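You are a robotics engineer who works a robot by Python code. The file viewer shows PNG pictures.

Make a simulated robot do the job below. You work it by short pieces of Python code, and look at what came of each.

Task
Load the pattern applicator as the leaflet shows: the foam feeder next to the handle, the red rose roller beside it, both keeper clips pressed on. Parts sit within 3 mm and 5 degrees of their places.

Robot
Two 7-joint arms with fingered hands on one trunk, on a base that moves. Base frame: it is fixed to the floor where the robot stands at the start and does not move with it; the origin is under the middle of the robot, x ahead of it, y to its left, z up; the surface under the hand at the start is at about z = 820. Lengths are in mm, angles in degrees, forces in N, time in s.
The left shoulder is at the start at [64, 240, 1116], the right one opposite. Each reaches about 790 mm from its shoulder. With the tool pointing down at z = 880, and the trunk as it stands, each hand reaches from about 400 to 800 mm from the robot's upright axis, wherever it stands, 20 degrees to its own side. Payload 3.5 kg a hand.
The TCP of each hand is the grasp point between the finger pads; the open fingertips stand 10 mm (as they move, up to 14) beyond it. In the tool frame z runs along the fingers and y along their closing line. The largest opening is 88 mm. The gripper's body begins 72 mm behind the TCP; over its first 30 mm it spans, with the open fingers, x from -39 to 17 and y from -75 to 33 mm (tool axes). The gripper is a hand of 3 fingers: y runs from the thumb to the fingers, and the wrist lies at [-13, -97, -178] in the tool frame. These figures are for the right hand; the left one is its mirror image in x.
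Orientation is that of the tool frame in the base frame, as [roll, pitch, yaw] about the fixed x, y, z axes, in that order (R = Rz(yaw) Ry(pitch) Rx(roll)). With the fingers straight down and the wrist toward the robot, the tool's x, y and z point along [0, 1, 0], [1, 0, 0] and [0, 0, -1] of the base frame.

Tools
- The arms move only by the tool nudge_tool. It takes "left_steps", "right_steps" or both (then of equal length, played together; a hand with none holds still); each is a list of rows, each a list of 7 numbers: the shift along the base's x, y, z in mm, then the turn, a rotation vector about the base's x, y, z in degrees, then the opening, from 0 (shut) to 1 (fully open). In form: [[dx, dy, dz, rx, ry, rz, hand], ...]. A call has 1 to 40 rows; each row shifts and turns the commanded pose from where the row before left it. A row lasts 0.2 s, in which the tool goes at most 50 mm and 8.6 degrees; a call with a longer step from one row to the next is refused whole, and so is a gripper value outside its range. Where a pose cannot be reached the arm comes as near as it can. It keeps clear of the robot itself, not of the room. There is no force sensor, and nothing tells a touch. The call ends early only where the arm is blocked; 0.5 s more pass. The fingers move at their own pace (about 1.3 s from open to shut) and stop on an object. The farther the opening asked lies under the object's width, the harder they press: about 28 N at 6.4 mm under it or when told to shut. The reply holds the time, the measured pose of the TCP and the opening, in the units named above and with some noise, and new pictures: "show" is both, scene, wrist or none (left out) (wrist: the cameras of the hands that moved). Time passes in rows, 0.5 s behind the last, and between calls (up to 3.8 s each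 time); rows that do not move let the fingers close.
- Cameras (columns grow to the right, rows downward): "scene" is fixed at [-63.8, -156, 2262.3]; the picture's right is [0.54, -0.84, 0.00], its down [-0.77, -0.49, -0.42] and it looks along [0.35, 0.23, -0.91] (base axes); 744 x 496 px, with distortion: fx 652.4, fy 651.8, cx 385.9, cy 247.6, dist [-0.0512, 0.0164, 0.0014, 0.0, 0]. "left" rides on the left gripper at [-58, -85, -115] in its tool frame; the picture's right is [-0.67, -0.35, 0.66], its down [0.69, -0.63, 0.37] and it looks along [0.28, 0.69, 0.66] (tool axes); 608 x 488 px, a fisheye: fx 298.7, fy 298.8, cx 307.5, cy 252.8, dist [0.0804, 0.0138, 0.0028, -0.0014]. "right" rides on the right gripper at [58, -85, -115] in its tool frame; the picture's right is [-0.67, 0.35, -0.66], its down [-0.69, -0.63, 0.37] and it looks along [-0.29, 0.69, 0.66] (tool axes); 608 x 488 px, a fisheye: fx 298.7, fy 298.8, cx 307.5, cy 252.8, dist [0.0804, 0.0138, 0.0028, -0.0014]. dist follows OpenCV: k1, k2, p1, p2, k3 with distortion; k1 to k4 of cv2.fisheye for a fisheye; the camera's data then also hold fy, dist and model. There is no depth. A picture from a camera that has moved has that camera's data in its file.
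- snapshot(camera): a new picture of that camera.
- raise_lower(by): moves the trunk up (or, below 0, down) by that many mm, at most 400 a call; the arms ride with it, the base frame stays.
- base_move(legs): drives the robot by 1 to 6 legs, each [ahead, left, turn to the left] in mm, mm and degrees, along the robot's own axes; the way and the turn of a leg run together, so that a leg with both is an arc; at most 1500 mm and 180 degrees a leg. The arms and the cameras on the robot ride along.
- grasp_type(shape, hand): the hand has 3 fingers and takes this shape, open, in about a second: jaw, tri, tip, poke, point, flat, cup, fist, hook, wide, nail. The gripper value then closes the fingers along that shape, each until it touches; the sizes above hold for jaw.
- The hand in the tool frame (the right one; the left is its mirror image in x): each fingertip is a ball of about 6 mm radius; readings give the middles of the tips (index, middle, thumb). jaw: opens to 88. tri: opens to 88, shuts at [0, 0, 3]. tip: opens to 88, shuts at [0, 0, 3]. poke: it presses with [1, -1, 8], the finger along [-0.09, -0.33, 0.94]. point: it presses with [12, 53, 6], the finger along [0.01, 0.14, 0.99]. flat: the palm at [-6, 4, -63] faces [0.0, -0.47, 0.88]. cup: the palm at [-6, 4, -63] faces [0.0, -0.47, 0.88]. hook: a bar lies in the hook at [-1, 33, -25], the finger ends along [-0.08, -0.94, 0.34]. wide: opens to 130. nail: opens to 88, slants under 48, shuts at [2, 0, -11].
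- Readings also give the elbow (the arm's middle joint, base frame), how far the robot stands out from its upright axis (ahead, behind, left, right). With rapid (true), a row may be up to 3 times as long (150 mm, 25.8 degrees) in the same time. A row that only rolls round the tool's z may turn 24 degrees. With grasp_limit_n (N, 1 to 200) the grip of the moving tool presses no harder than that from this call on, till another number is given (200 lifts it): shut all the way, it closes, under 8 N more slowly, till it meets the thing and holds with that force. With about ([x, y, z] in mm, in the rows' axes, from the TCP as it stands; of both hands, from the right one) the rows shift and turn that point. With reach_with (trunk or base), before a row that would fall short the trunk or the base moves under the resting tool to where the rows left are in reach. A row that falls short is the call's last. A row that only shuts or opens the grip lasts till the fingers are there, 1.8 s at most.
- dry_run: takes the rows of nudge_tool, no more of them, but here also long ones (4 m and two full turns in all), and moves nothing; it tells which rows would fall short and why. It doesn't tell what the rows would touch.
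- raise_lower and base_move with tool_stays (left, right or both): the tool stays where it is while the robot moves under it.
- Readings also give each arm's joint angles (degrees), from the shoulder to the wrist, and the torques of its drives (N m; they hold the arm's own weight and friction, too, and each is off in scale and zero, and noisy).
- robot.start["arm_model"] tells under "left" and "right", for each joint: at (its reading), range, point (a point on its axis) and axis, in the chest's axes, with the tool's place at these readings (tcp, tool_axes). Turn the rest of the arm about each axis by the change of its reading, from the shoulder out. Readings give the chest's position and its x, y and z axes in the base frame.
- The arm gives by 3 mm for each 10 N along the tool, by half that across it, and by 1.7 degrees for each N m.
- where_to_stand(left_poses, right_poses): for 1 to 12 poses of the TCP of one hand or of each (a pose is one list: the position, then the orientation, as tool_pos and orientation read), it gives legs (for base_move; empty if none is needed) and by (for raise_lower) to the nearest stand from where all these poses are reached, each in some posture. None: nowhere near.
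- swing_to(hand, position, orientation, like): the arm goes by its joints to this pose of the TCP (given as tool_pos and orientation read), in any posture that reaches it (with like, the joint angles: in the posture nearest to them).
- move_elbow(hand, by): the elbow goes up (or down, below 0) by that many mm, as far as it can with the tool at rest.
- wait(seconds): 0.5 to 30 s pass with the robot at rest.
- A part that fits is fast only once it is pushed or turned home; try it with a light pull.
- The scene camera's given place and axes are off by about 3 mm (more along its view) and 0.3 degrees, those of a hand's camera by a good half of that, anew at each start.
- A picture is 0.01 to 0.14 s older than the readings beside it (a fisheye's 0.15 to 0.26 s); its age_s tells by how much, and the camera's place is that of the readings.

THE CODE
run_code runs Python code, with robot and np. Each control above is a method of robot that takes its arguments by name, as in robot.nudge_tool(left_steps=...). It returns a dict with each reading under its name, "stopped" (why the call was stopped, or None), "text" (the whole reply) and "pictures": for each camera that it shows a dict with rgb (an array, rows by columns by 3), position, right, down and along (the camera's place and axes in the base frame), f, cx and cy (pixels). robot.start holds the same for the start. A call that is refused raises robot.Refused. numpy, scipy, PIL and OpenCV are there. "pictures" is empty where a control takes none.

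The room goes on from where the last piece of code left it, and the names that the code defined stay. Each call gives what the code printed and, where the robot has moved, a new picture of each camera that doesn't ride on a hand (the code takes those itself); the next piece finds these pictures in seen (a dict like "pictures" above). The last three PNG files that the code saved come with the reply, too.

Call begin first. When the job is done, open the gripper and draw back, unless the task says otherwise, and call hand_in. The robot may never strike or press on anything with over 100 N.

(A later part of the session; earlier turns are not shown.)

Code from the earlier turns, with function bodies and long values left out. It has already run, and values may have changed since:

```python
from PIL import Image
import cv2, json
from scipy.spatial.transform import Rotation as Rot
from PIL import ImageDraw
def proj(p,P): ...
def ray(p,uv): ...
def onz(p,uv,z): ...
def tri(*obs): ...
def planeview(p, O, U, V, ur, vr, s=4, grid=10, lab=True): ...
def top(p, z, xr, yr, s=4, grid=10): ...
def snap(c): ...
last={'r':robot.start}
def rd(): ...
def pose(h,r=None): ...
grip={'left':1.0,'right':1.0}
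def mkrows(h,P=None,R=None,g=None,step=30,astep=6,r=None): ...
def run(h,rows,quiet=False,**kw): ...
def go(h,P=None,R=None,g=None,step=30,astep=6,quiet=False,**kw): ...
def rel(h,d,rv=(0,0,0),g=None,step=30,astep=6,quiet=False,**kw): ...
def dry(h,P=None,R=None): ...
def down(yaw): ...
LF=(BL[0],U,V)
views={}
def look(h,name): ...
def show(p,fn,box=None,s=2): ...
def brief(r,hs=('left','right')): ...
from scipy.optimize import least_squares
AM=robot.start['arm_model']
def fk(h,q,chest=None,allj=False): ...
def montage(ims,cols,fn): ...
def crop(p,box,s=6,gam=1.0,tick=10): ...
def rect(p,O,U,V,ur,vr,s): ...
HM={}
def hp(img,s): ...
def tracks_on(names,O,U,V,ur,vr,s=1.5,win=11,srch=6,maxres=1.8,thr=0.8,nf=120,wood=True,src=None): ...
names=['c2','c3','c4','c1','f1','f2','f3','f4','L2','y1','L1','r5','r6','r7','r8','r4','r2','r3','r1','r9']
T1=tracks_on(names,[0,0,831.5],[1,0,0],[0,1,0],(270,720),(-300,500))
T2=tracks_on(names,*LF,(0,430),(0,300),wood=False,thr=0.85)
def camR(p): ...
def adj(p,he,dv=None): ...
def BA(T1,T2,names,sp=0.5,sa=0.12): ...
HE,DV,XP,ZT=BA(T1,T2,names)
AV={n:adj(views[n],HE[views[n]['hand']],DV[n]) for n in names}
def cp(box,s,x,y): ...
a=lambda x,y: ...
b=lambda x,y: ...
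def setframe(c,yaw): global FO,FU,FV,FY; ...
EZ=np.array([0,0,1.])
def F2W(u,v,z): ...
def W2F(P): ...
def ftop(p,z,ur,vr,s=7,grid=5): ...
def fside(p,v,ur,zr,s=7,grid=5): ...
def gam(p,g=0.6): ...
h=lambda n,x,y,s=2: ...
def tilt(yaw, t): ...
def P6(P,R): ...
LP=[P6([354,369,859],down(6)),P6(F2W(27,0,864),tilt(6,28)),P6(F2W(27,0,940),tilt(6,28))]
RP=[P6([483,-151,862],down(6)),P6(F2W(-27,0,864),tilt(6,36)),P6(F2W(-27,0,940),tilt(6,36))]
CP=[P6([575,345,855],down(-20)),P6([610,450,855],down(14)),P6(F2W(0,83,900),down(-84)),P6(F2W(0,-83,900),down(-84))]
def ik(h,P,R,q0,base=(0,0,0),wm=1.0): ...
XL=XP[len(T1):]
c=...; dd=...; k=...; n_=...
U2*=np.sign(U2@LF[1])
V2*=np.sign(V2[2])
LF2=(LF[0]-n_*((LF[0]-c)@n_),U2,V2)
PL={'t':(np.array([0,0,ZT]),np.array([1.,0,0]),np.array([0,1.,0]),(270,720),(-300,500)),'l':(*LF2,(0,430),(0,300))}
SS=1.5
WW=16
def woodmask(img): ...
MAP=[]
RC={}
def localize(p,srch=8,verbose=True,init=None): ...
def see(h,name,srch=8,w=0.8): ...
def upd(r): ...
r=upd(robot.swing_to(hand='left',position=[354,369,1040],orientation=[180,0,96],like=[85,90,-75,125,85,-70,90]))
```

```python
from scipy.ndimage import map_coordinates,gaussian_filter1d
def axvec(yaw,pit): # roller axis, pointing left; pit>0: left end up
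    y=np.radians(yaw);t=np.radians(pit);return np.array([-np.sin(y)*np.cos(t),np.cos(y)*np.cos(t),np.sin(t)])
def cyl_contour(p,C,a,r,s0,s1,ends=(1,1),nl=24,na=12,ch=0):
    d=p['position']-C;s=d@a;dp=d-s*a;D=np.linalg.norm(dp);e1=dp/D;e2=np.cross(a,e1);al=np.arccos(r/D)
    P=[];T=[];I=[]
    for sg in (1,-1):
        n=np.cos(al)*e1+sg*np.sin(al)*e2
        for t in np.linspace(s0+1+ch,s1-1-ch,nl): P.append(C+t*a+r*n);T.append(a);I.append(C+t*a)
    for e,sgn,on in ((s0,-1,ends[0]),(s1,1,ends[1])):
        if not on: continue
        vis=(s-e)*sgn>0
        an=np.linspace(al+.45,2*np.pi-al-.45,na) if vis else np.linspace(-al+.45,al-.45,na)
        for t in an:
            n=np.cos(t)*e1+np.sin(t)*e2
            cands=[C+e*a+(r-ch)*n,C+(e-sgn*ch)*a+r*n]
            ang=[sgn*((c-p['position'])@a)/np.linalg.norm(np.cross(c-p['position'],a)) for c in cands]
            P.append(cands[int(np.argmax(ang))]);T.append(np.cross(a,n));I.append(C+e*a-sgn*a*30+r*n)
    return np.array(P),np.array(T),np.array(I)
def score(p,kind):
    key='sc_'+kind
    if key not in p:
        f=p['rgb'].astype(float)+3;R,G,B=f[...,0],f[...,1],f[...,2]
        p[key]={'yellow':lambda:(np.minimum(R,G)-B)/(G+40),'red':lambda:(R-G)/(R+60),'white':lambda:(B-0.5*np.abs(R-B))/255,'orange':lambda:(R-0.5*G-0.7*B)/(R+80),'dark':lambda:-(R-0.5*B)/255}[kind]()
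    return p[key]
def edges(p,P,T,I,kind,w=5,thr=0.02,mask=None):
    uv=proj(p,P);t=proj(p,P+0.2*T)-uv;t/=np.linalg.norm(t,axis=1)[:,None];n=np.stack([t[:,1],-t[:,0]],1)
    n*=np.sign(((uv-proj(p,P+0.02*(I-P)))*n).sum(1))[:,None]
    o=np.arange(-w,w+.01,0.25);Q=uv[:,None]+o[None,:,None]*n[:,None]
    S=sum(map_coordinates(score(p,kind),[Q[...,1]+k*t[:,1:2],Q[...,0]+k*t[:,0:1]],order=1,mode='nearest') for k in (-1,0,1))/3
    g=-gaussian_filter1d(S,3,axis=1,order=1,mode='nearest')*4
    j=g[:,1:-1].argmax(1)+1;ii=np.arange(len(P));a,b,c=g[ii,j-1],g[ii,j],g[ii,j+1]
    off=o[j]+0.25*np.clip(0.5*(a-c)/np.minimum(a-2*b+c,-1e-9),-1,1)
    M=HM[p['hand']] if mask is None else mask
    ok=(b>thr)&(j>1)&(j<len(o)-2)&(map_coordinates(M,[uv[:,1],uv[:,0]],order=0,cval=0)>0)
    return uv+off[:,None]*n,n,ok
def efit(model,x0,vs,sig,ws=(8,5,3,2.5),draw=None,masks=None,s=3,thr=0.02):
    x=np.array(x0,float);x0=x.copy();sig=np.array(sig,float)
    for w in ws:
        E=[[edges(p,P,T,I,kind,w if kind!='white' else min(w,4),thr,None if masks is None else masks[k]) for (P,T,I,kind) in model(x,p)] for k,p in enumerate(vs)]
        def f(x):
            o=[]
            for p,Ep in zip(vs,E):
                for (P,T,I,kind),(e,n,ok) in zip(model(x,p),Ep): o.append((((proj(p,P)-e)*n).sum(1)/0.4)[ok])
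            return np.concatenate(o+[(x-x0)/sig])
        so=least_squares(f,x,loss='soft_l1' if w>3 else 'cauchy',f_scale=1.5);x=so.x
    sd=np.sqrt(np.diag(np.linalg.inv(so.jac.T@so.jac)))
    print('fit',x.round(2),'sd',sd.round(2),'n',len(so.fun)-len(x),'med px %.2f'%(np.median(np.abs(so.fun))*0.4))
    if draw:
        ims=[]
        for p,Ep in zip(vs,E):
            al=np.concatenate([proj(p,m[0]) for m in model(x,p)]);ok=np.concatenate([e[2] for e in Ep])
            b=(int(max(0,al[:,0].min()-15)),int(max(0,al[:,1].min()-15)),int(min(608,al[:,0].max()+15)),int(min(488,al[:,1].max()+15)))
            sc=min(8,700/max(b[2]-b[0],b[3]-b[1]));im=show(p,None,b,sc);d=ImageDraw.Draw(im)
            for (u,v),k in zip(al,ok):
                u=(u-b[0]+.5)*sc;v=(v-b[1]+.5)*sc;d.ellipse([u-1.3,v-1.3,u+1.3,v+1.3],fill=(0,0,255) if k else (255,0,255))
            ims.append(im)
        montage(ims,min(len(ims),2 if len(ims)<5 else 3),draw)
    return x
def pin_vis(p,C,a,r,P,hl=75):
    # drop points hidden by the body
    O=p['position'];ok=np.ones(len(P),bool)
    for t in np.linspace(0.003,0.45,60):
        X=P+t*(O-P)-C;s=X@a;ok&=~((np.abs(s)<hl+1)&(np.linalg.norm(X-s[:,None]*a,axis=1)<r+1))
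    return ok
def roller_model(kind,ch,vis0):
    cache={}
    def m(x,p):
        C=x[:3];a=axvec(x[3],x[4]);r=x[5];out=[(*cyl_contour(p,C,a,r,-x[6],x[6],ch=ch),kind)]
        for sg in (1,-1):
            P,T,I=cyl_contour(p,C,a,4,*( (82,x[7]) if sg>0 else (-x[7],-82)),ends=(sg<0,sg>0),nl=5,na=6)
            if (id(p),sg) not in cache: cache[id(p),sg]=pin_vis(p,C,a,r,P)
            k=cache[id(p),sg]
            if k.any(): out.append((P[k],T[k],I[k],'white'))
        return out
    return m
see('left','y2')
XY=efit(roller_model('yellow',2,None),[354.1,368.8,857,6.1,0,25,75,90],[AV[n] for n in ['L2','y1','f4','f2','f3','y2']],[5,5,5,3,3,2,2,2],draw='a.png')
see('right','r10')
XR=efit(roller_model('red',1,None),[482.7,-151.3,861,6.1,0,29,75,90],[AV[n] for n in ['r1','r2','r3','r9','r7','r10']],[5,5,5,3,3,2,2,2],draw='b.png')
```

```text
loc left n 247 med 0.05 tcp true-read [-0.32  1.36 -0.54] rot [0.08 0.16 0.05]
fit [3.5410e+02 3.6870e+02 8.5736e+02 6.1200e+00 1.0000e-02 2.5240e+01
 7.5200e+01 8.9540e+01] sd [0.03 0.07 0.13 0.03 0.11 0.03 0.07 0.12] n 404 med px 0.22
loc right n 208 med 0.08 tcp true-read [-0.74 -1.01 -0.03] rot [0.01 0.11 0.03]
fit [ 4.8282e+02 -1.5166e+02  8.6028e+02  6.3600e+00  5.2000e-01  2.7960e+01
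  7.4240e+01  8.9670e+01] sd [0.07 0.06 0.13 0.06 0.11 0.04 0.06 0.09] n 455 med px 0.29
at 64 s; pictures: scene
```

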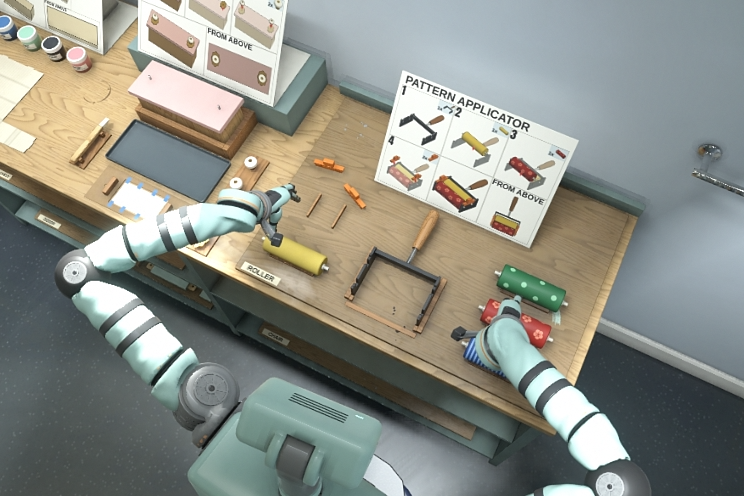

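View /workdir/runs/start0/a.png

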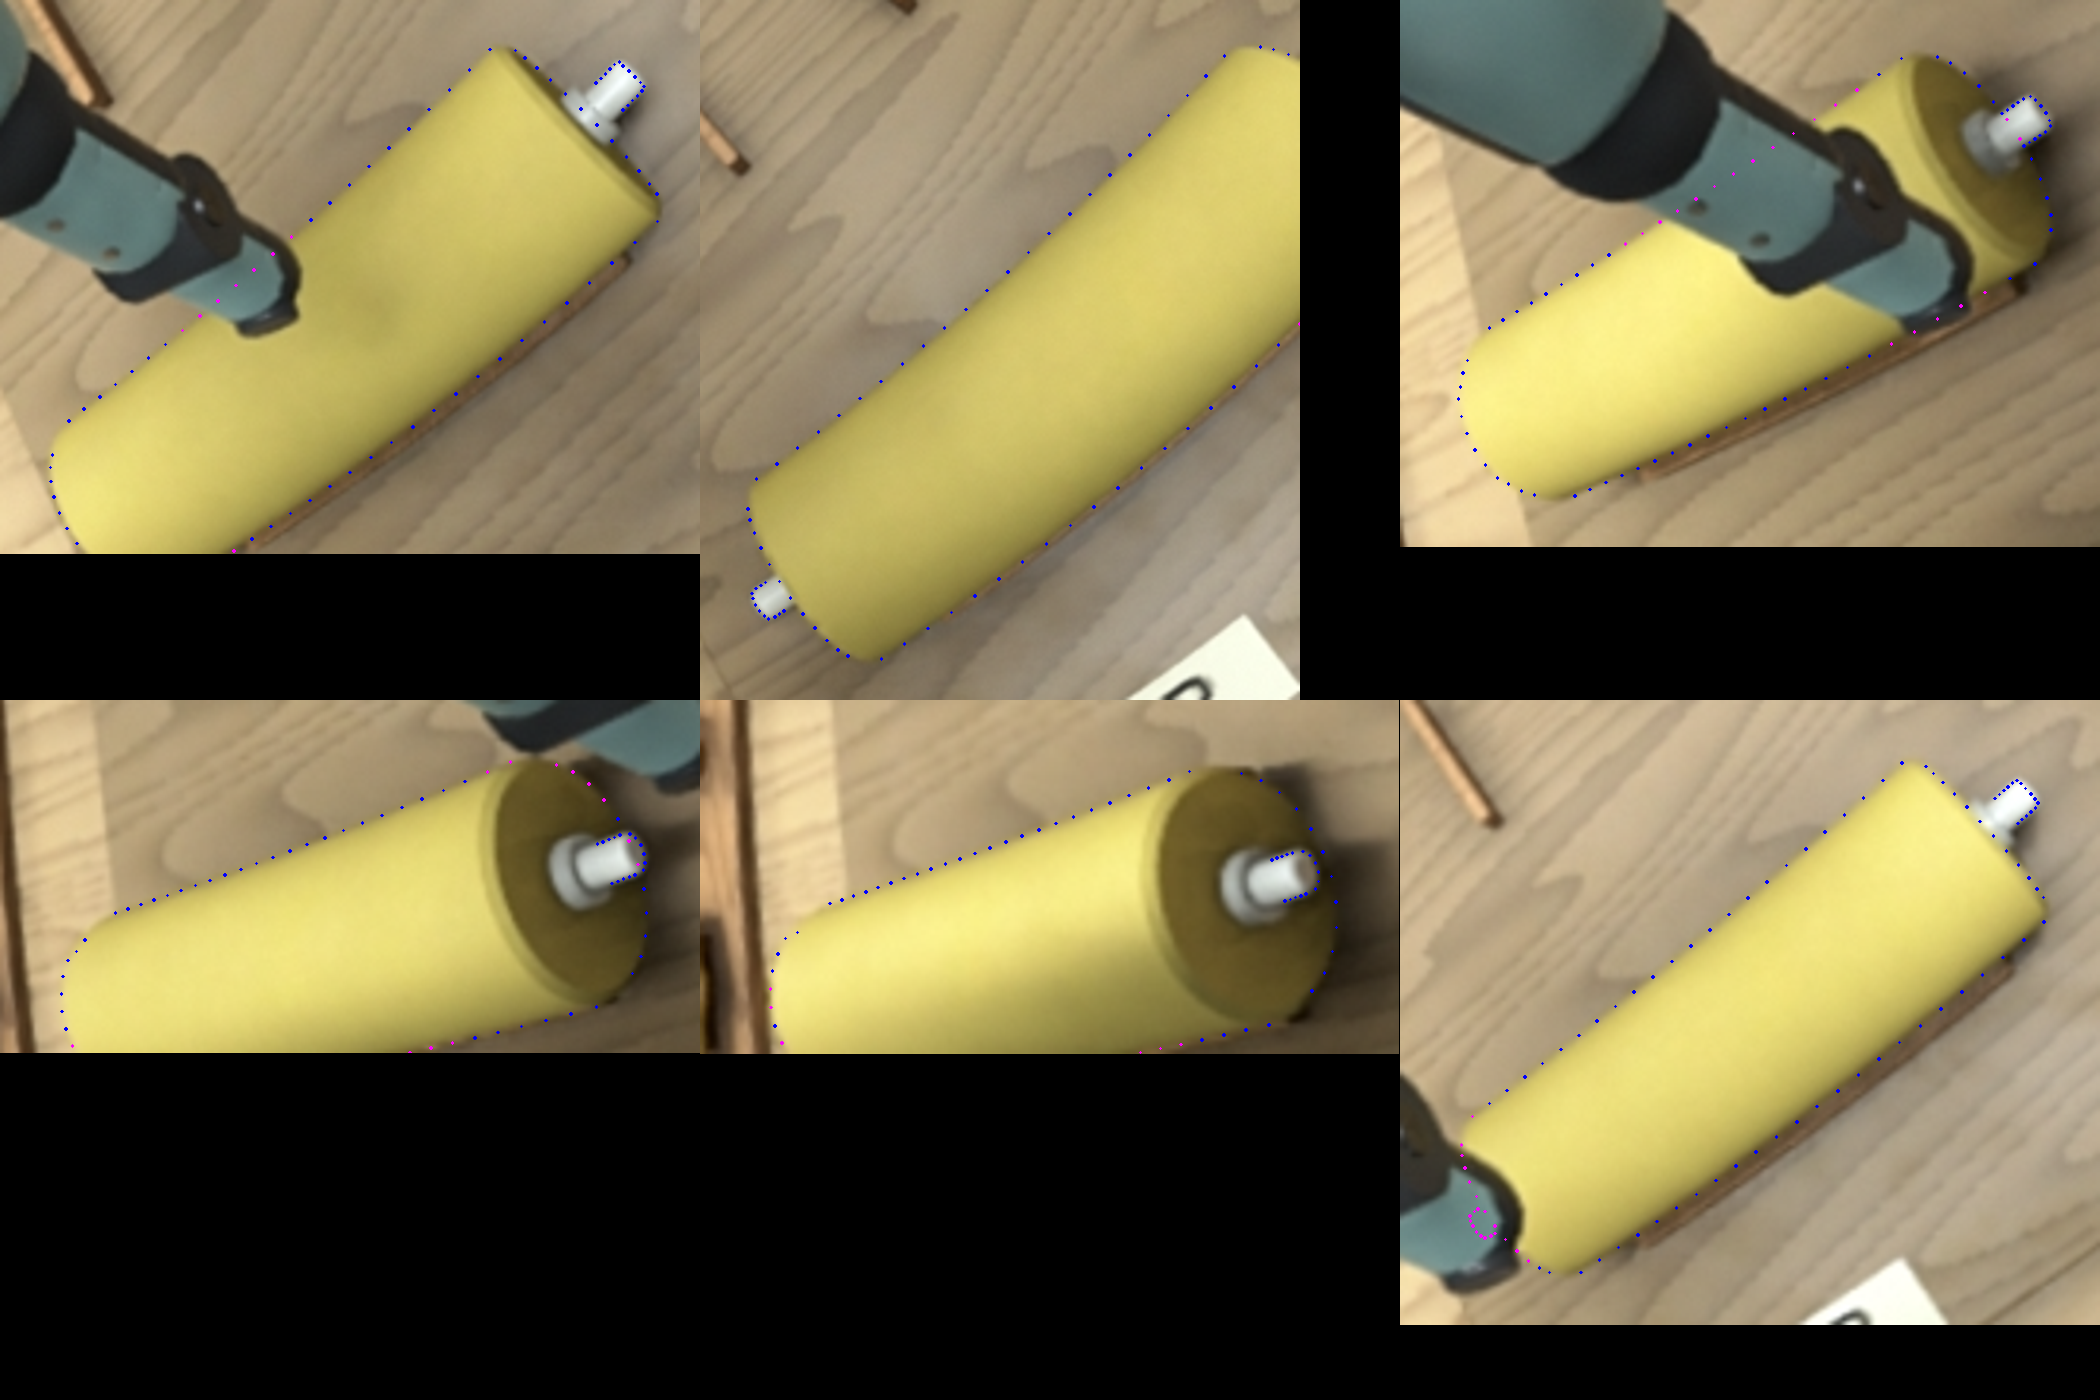

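View /workdir/runs/start0/b.png

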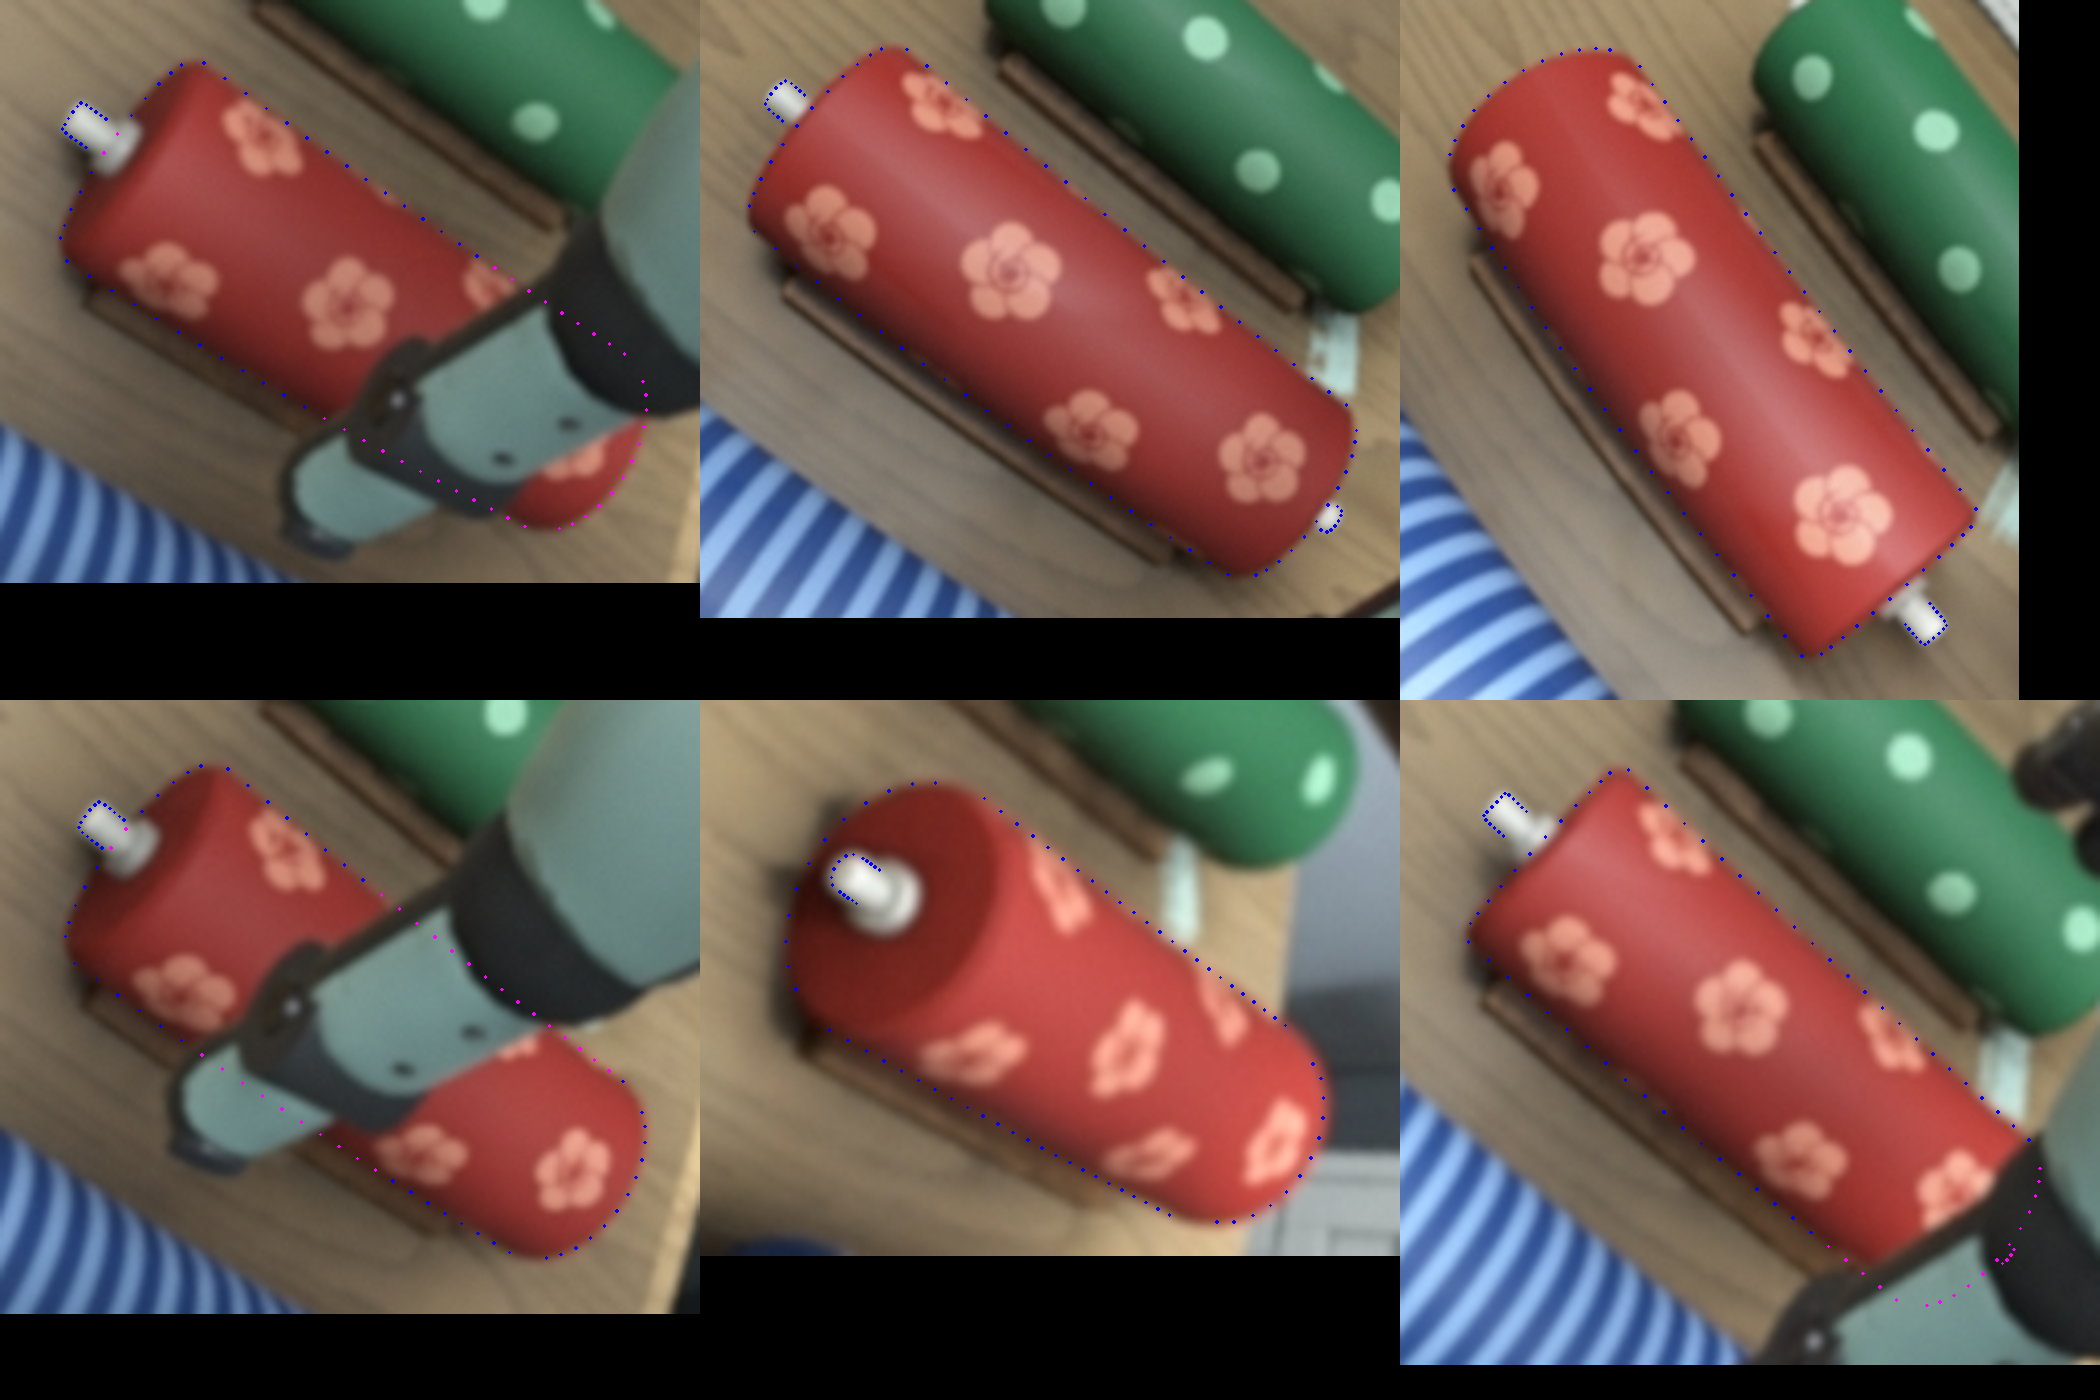

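```python
np.set_printoptions(suppress=True,linewidth=160)
_m=montage
def montage(ims,cols,fn):
    w=max(i.size[0] for i in ims);hh=max(i.size[1] for i in ims);rows=(len(ims)+cols-1)//cols
    M=Image.new('RGB',(w*cols,hh*rows))
    for k,i in enumerate(ims): M.paste(i,((k%cols)*w,(k//cols)*hh))
    if max(M.size)>1700: f=1700/max(M.size);M=M.resize((int(M.size[0]*f),int(M.size[1]*f)),Image.LANCZOS)
    M.save(fn)
def setgrip(h,g,**kw):
    r=run(h,[[0,0,0,0,0,0,g]],quiet=True,**kw);print('gap',r[h+'_finger_gap'],r[h+'_fingertips']);return r
go('left',[354,369,930],down(6.1))
for g in (0.13,0.3,0.57,0.64,0.8): setgrip('left',g)
p=see('left','y3');show(p,'a.png')
```

```text
left joints allow a turn about the tool's z of: [120.0, -70.0]
left [354.4, 365.3, 930.0] [180.0, 0.0, 95.9] gap 87.8 q [67.7, 102.0, -67.4, 125.3, 76.7, -59.5, 79.7] elb [27.5, 524.3, 1190.5]
gap 10.1 [[-4.7, 11.6, 3.6], [9.4, 11.7, 3.7], [0.3, -11.7, 2.9]]
gap 23.8 [[-5.6, 19.1, 4.0], [8.3, 18.8, 3.7], [0.4, -20.3, 3.0]]
gap 49.3 [[-5.1, 31.3, 4.6], [9.3, 31.0, 3.7], [0.1, -30.8, 2.8]]
gap 56.7 [[-5.1, 33.5, 3.7], [9.3, 32.8, 3.7], [-0.3, -33.3, 2.8]]
gap 71.3 [[-5.2, 40.9, 3.7], [8.9, 41.0, 4.0], [0.0, -41.5, 2.9]]
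loc left n 141 med 0.05 tcp true-read [ 0.28 -0.49 -0.9 ] rot [0.01 0.03 0.06]
at 71 s; pictures: scene, a.png
```

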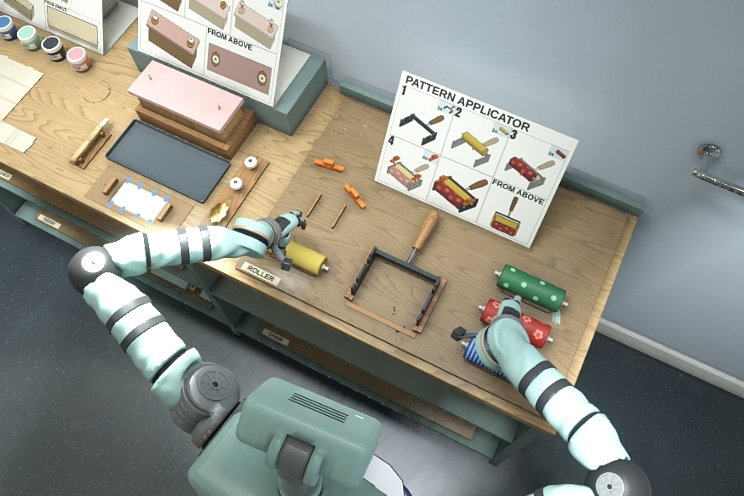

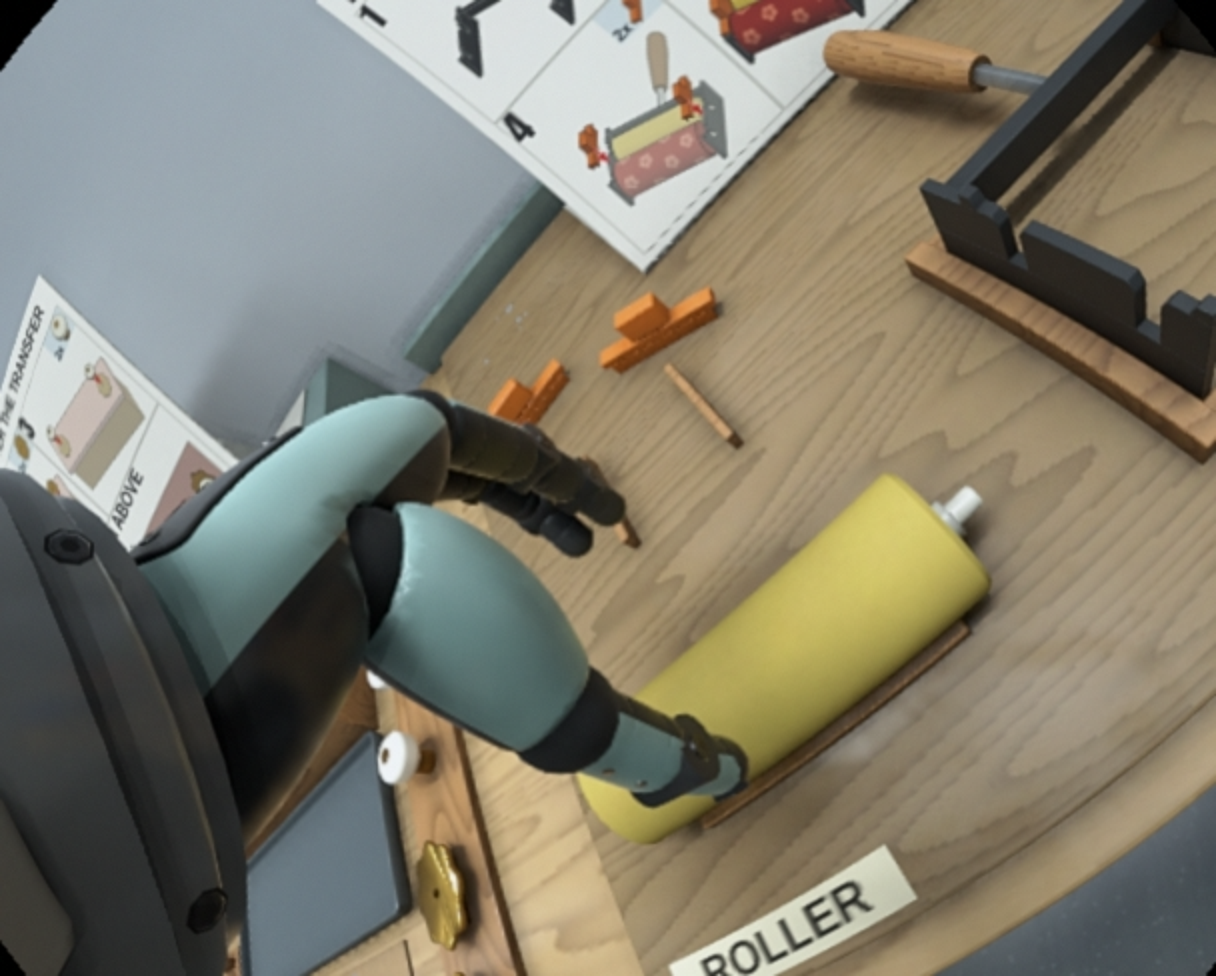

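```python
def servo(h,P,R,name='tmp',tol=0.4,atol=0.25,n=4,verbose=True):
    for i in range(n):
        r=upd(robot.wait(seconds=0.6))
        p=dict(robot.snapshot(camera=h)['pictures'][h]);p['tcp'],p['R']=pose(h);p['hand']=h
        q=localize(p,6,False);views[name]=p;AV[name]=q
        d=np.array(P)-q['tcp'];rv=(R*q['R'].inv()).as_rotvec(degrees=True)
        if verbose: print(' err',d.round(2),rv.round(2),'bias',(q['tcp']-p['tcp']).round(1))
        if (np.abs(d).max()<tol and np.abs(rv).max()<atol) or i==n-1: break
        rel(h,d,rv,step=10,astep=3,quiet=True)
    return q
CY=XY[:3]
q=servo('left',CY+[0,0,45],down(6.1))
rel('left',[0,0,-44],step=8,quiet=True)
q=servo('left',CY+[0,0,1],down(6.1),'y4');show(q,'a.png')
```

```text
err [ -0.99   3.66 -26.95] [-0.01  0.07  0.15] bias [ 0.3 -0.5 -0.9]
 err [-0.51 -0.75 -0.18] [ 0.03  0.02 -0.38] bias [ 1.1 -0.   0.1]
 err [ 0.42 -0.86 -0.83] [-0.04 -0.1   0.14] bias [ 0.6  0.3 -0.3]
 err [ 3.39  1.37 -0.31] [ 0.02 -0.18  0.07] bias [-1.3 -0.7 -0. ]
 err [2.32 0.99 0.94] [ 0.03 -0.15  0.11] bias [-1.1  0.6  0.2]
 err [ 0.47 -1.11 -0.01] [ 0.09 -0.11  0.09] bias [-0.6  0.3  0.2]
 err [-0.48 -0.91  1.32] [ 0.05 -0.17  0.13] bias [-0.7  1.2 -1.5]
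 err [-1.88 -0.82 -0.61] [-0.14  0.4  -0.33] bias [ 0.5  1.5 -1. ]
at 81 s; pictures: scene, a.png
```

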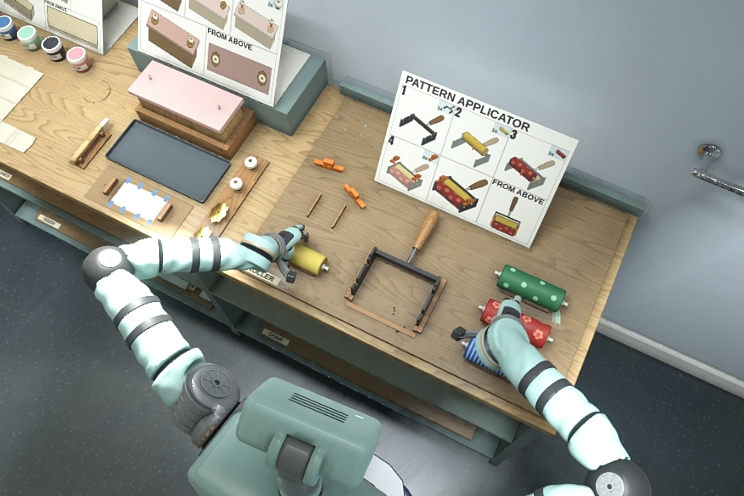

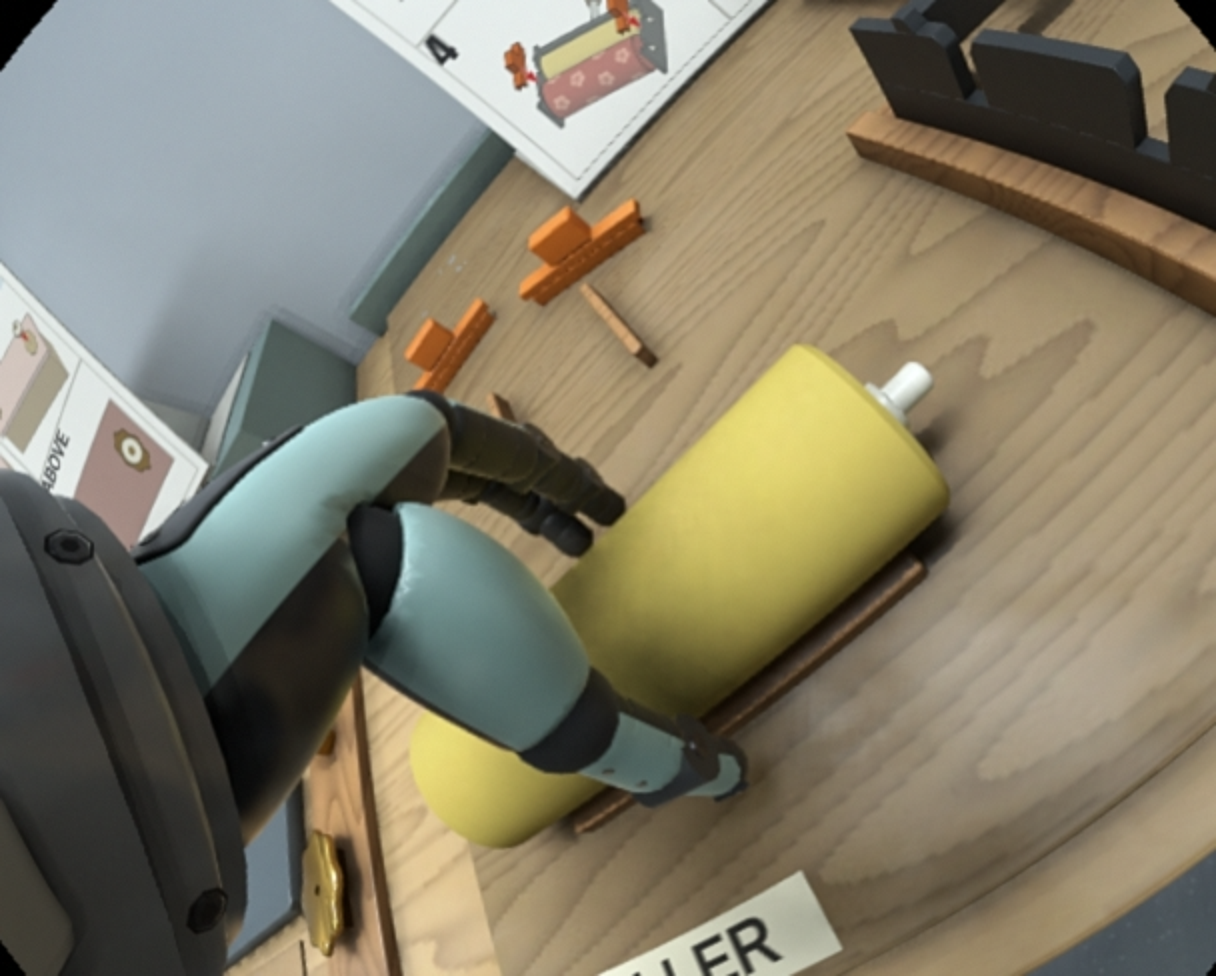

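```python
def meas(h,w=0.5):
    r=upd(robot.wait(seconds=w))
    p=dict(robot.snapshot(camera=h)['pictures'][h]);p['tcp'],p['R']=pose(h);p['hand']=h
    return localize(p,6,False)
def log(h,n,w=0.5,ref=None):
    for i in range(n):
        q=meas(h,w);print(rd()['t'],'true',(q['tcp']-ref).round(2),'read',(q['tcp_read']-ref).round(1),'chest',rd()['chest position'],rd()['robot x, y, heading'])
log('left',4,ref=CY)
rel('left',[-1,0,0],quiet=True);print('moved -1 x')
log('left',5,ref=CY)
rel('left',[0,0,0],quiet=True);print('moved 0')
log('left',5,ref=CY)
```

```text
81.1 true [1.81 0.8  1.62] read [ 1.4 -0.7  2.6] chest [-96.8, 1.5, 1121.8] [-122.0, 1.4, 0.2]
81.6 true [1.84 0.76 1.57] read [ 1.4 -0.7  2.6] chest [-96.8, 1.5, 1121.8] [-122.0, 1.4, 0.2]
82.1 true [1.81 0.79 1.62] read [ 1.4 -0.7  2.6] chest [-96.8, 1.5, 1121.8] [-122.0, 1.4, 0.2]
82.7 true [1.83 0.75 1.59] read [ 1.4 -0.7  2.6] chest [-96.8, 1.5, 1121.8] [-122.0, 1.4, 0.2]
moved -1 x
83.7 true [-0.76 -0.41  2.58] read [-0.7 -1.   2.6] chest [-96.8, 1.5, 1121.8] [-122.0, 1.4, 0.2]
84.2 true [-0.73 -0.36  2.58] read [-0.7 -1.   2.6] chest [-96.8, 1.5, 1121.8] [-122.0, 1.4, 0.2]
84.7 true [-0.73 -0.35  2.56] read [-0.7 -1.   2.6] chest [-96.8, 1.5, 1121.8] [-122.0, 1.4, 0.2]
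85.2 true [-0.76 -0.36  2.62] read [-0.7 -1.   2.6] chest [-96.8, 1.5, 1121.8] [-122.0, 1.4, 0.2]
85.7 true [-0.74 -0.47  2.62] read [-0.7 -1.   2.6] chest [-96.8, 1.5, 1121.8] [-122.0, 1.4, 0.2]
moved 0
86.5 true [-0.73 -0.35  2.56] read [-0.7 -1.   2.6] chest [-96.8, 1.5, 1121.8] [-122.0, 1.4, 0.2]
87.0 true [-0.76 -0.35  2.59] read [-0.7 -1.   2.6] chest [-96.8, 1.5, 1121.8] [-122.0, 1.4, 0.2]
87.5 true [-0.72 -0.36  2.56] read [-0.7 -1.   2.6] chest [-96.8, 1.5, 1121.8] [-122.0, 1.4, 0.2]
88.0 true [-0.73 -0.36  2.57] read [-0.7 -1.   2.6] chest [-96.8, 1.5, 1121.8] [-122.0, 1.4, 0.2]
88.6 true [-0.74 -0.35  2.56] read [-0.7 -1.   2.6] chest [-96.8, 1.5, 1121.8] [-122.0, 1.4, 0.2]
at 89 s; pictures: scene
```

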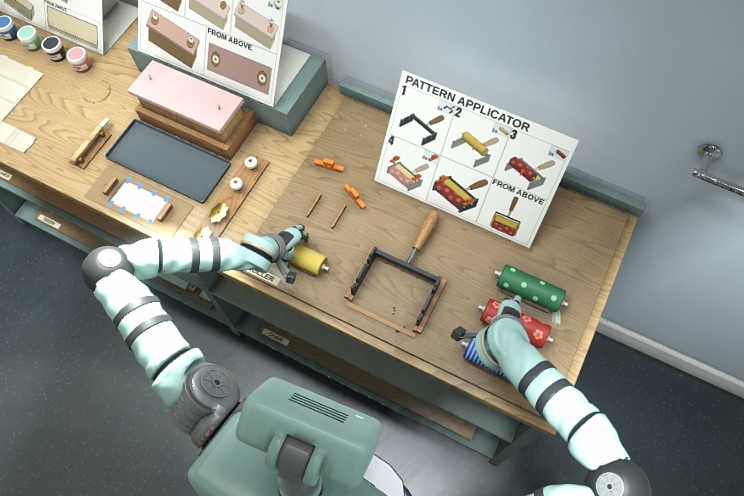

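```python
def tst(d,n=1):
    global qprev
    run('left',[[*d,0,0,0,grip['left']]]*n,quiet=True);q=meas('left')
    print(d,n,'extra',(q['tcp']-qprev['tcp']-n*np.array(d)).round(2),'rot',(q['R']*qprev['R'].inv()).as_rotvec(degrees=True).round(2),'pos',(q['tcp']-CY).round(2),'bias',(q['tcp']-q['tcp_read']).round(1));qprev=q
qprev=meas('left')
for d,n in [([0,0,.1],1),([0,0,.1],1),([0,0,.3],1),([0,0,.3],1),([0,0,.5],1),([0,0,.5],1),([0,0,.9],1),([0,0,1.5],1),([0,0,3],1),([0,0,-.2],10),([0,0,-.2],10),([0,0,-.4],10),([0,0,.4],10),([0,0,-2],2)]: tst(d,n)
```

```text
[0, 0, 0.1] 1 extra [ 0.03 -0.04 -0.14] rot [ 0.02 -0.01  0.01] pos [-0.74 -0.35  2.57] bias [-0.   0.7 -0.1]
[0, 0, 0.1] 1 extra [-1.89 -2.75  1.23] rot [-0.08 -0.03  0.01] pos [-2.63 -3.1   3.89] bias [-1.4 -0.7  0.5]
[0, 0, 0.3] 1 extra [ 0.13  0.15 -0.04] rot [0.03 0.   0.01] pos [-2.5  -2.95  4.15] bias [-1.5 -0.7  0.6]
[0, 0, 0.3] 1 extra [ 1.03  0.94 -0.34] rot [ 0.07  0.01 -0.04] pos [-1.48 -2.01  4.11] bias [-0.6 -0.   0.3]
[0, 0, 0.5] 1 extra [-0.03 -0.13 -0.4 ] rot [0.   0.   0.01] pos [-1.51 -2.14  4.21] bias [-0.6 -0.   0.4]
[0, 0, 0.5] 1 extra [1.26 0.08 0.59] rot [ 0.02  0.08 -0.03] pos [-0.25 -2.05  5.3 ] bias [ 0.2 -0.6  1. ]
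[0, 0, 0.9] 1 extra [-0.04 -0.02 -0.88] rot [0. 0. 0.] pos [-0.29 -2.08  5.32] bias [ 0.1 -0.6  1. ]
[0, 0, 1.5] 1 extra [-1.    0.98  1.95] rot [ 0.   -0.02 -0.  ] pos [-1.29 -1.1   8.77] bias [-0.4  0.3  1. ]
[0, 0, 3] 1 extra [ 0.24  0.61 -2.24] rot [-0.13  0.02  0.1 ] pos [-1.05 -0.49  9.52] bias [-0.7  0.4 -0.3]
[0, 0, -0.2] 10 extra [ 1.13 -2.89 -0.25] rot [ 0.11  0.04 -0.  ] pos [ 0.07 -3.38  7.27] bias [ 0.4 -0.8 -0.1]
[0, 0, -0.2] 10 extra [-2.15  3.21  0.17] rot [-0.11  0.   -0.09] pos [-2.07 -0.17  5.44] bias [-0.9  0.5 -0.1]
[0, 0, -0.4] 10 extra [ 1.23 -1.33 -0.78] rot [0.12 0.01 0.04] pos [-0.84 -1.51  0.66] bias [-0.1  0.5 -0.6]
[0, 0, 0.4] 10 extra [ 0.43 -0.57  0.95] rot [ 0.01 -0.12  0.08] pos [-0.41 -2.07  5.62] bias [-0.6 -0.7  0.4]
[0, 0, -2] 2 extra [-0.85  1.5   1.07] rot [ 0.11  0.09 -0.1 ] pos [-1.26 -0.58  2.68] bias [-0.7  0.   0.3]
at 109 s; pictures: scene
```

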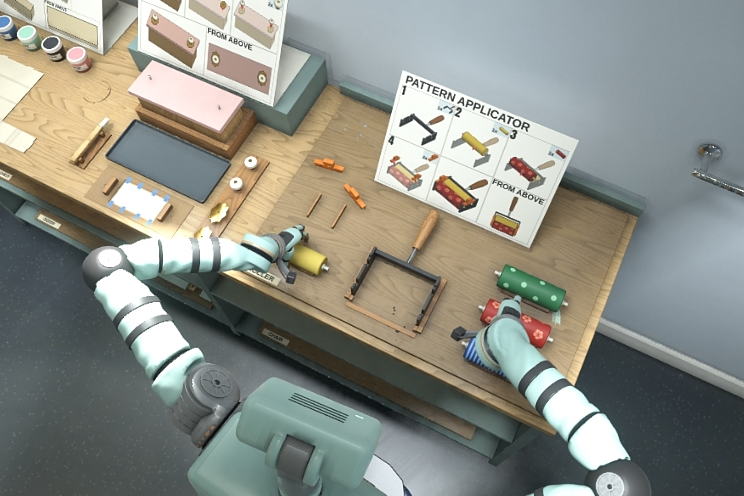

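```python
rel('left',[1.1,1.4,-2.0],quiet=True);q=meas('left');print((q['tcp']-CY).round(2))
setgrip('left',0.0,grasp_limit_n=15)
q=see('left','y5');print((q['tcp']-CY).round(2))
rel('left',[0,0,20],step=5,quiet=True)
rel('left',[0,0,60],step=15)
print(rd()['left_fingertips'])
q=see('left','y6');show(q,'a.png')
```

```text
[ 1.31 -0.47 -0.48]
gap 44.4 [[-5.3, 25.8, 2.5], [8.5, 25.9, 2.3], [0.0, -32.0, 2.9]]
loc left n 84 med 0.06 tcp true-read [ 0.1  -0.66 -0.62] rot [ 0.04 -0.05  0.  ]
[ 1.3  -0.37 -0.68]
left joints allow a turn about the tool's z of: [120.0, -70.0]
left [355.7, 368.6, 936.8] [179.6, -0.2, 96.4] gap 41.3 q [66.3, 102.4, -64.8, 124.9, 78.1, -60.3, 79.0] elb [22.1, 520.9, 1194.3]
[[-5.2, 25.4, 4.0], [9.6, 24.7, 3.7], [-0.1, -30.9, 3.1]]
loc left n 110 med 0.07 tcp true-read [-0.26 -0.11 -0.35] rot [ 0.03  0.01 -0.02]
at 116 s; pictures: scene, a.png
```

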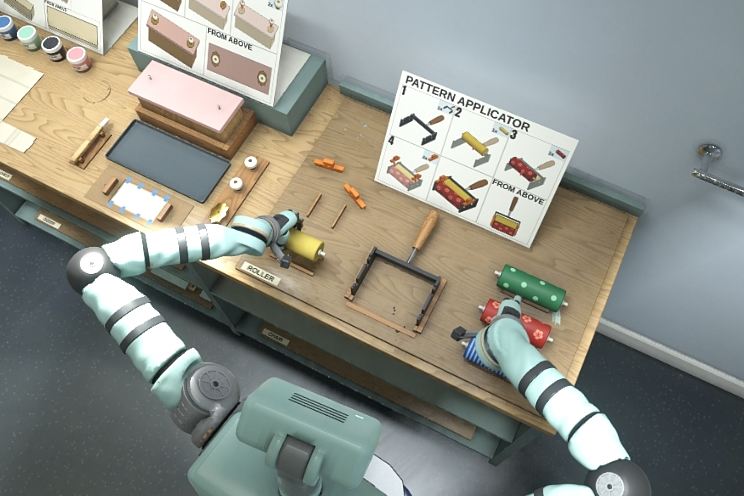

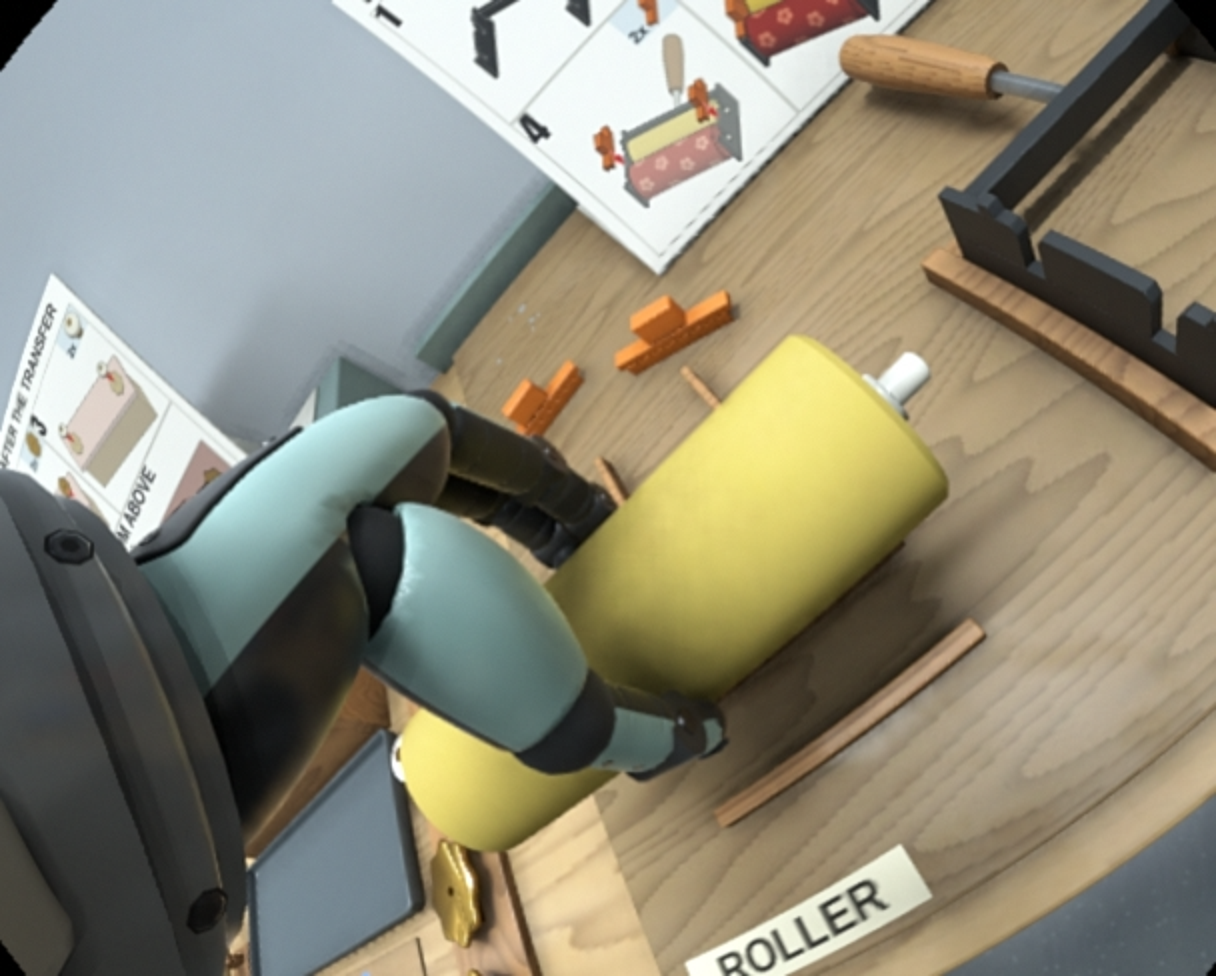

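```python
def handmask(p):
    m=HM[p['hand']].copy()
    poly=np.array([(215,200),(290,215),(312,245),(300,275),(280,290),(300,335),(365,345),(370,375),(320,398),(200,350)])
    if p['hand']=='right': poly=np.stack([615-poly[:,0],poly[:,1]],1)
    cv2.fillPoly(m,[poly],0);return m
def fitroller(kind,vs,C0,a0,draw=None,held=None):
    X=XY if kind=='yellow' else XR
    yaw=np.degrees(np.arctan2(-a0[0],a0[1]));pit=np.degrees(np.arcsin(a0[2]))
    x=efit(roller_model(kind,2 if kind=='yellow' else 1,None),[*C0,yaw,pit,*X[5:]],vs,[5,5,5,3,3,.03,.05,.1],ws=(12,8,5,3,2.5),draw=draw,masks=[handmask(p) if p['hand']==held else HM[p['hand']] for p in vs])
    return x[:3],axvec(x[3],x[4])
q=AV['y6']
C,a=fitroller('yellow',[q],q['tcp']+[-2,0,1],axvec(6.1,0),'a.png','left')
INH=(q['R'].inv().apply(C-q['tcp']),q['R'].inv().apply(a));print(INH)
dry('left',F2W(27,0,950),tilt(6.2,28))
```

```text
fit [353.95 369.72 938.39   6.29   0.21  25.24  75.19  89.57] sd [0.13 0.06 0.16 0.13 0.16 0.03 0.05 0.09] n 61 med px 0.33
(array([ 1.21989117, -1.55448747, -2.44489152]), array([ 0.99999753,  0.00164337, -0.00149421]))
every row is in reach
left fingertips at the last pose, as now bent (base frame): [[451.0, 122.0, 960.0], [450.0, 137.0, 960.0], [401.0, 122.0, 934.0]]
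at 116 s; pictures: scene, a.png
```

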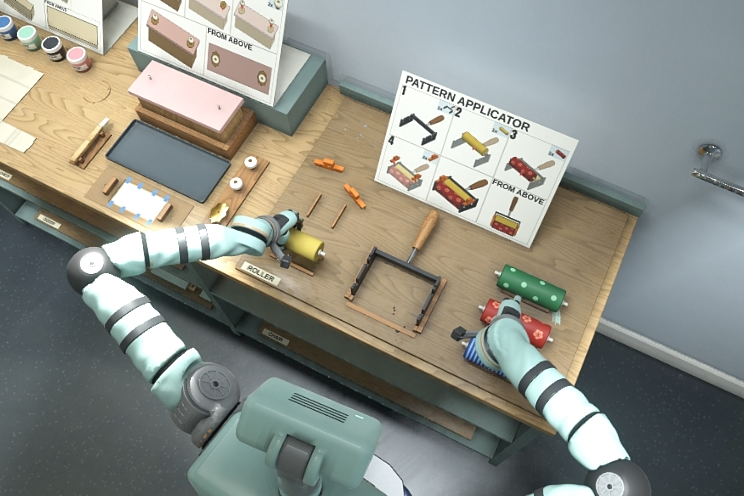

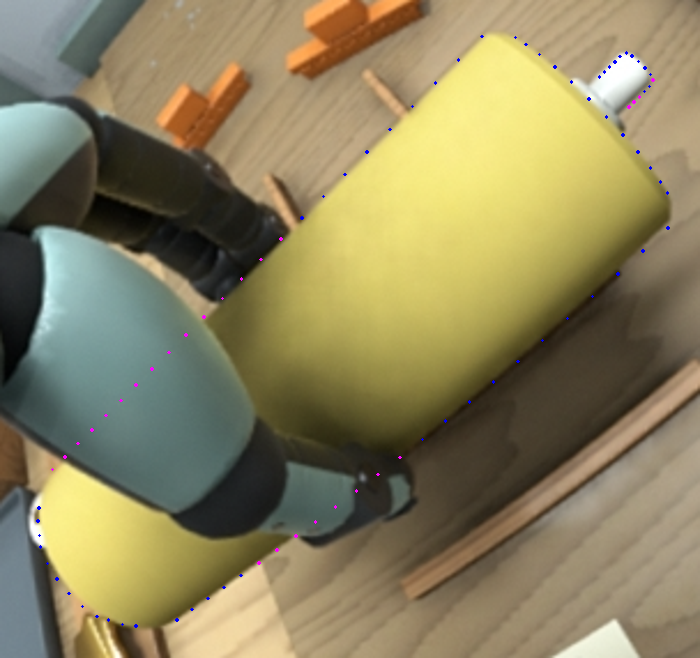

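```python
go('right',[400,-170,1020],down(6),quiet=True)
rel('left',[0,0,25],quiet=True)
dry('left',F2W(27,0,950),tilt(6.2,36))
go('left',F2W(27,0,950),tilt(6.2,36),step=20,astep=3)
def held(h,kind,name,draw=None,extra=()):
    global INH
    q=see(h,name,w=0.5)
    C,a=fitroller(kind,[q,*extra],q['tcp']+q['R'].apply(INH[0]),q['R'].apply(INH[1]),draw,h)
    INH=(q['R'].inv().apply(C-q['tcp']),q['R'].inv().apply(a))
    print('in hand',INH[0].round(2),INH[1].round(4),'| centre',W2F(C).round(2),'L',W2F(C+83*a).round(2),'R',W2F(C-83*a).round(2))
    return q,C,a
q,C,a=held('left','yellow','y7');show(q,'a.png')
dry('left',F2W(27,0,864),tilt(6.2,36))
```

```text
every row is in reach
left fingertips at the last pose, as now bent (base frame): [[450.0, 121.0, 963.0], [449.0, 135.0, 962.0], [403.0, 121.0, 931.0]]
left joints allow a turn about the tool's z of: [100.0, -90.0]
left [427.8, 122.6, 952.6] [144.1, -0.1, 96.3] gap 40.7 q [73.0, 52.1, -71.7, 126.2, 39.7, -115.4, 132.3] elb [207.2, 400.2, 1062.7]
loc left n 139 med 0.07 tcp true-read [ 2.04 -0.16 -0.35] rot [0.03 0.06 0.06]
fit [427.57 123.13 950.99   6.57  -0.07  25.24  75.19  90.75] sd [0.18 0.08 0.09 0.18 0.09 0.03 0.05 0.16] n 63 med px 0.24
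in hand [ 1.03 -2.5  -0.25] [ 1.     -0.0055 -0.0017] | centre [ 26.06  -1.49 950.99] L [ 25.52  81.51 950.88] R [ 26.6  -84.49 951.1 ]
every row is in reach
left fingertips at the last pose, as now bent (base frame): [[450.0, 122.0, 874.0], [449.0, 137.0, 874.0], [404.0, 122.0, 841.0]]
at 121 s; pictures: scene, a.png
```

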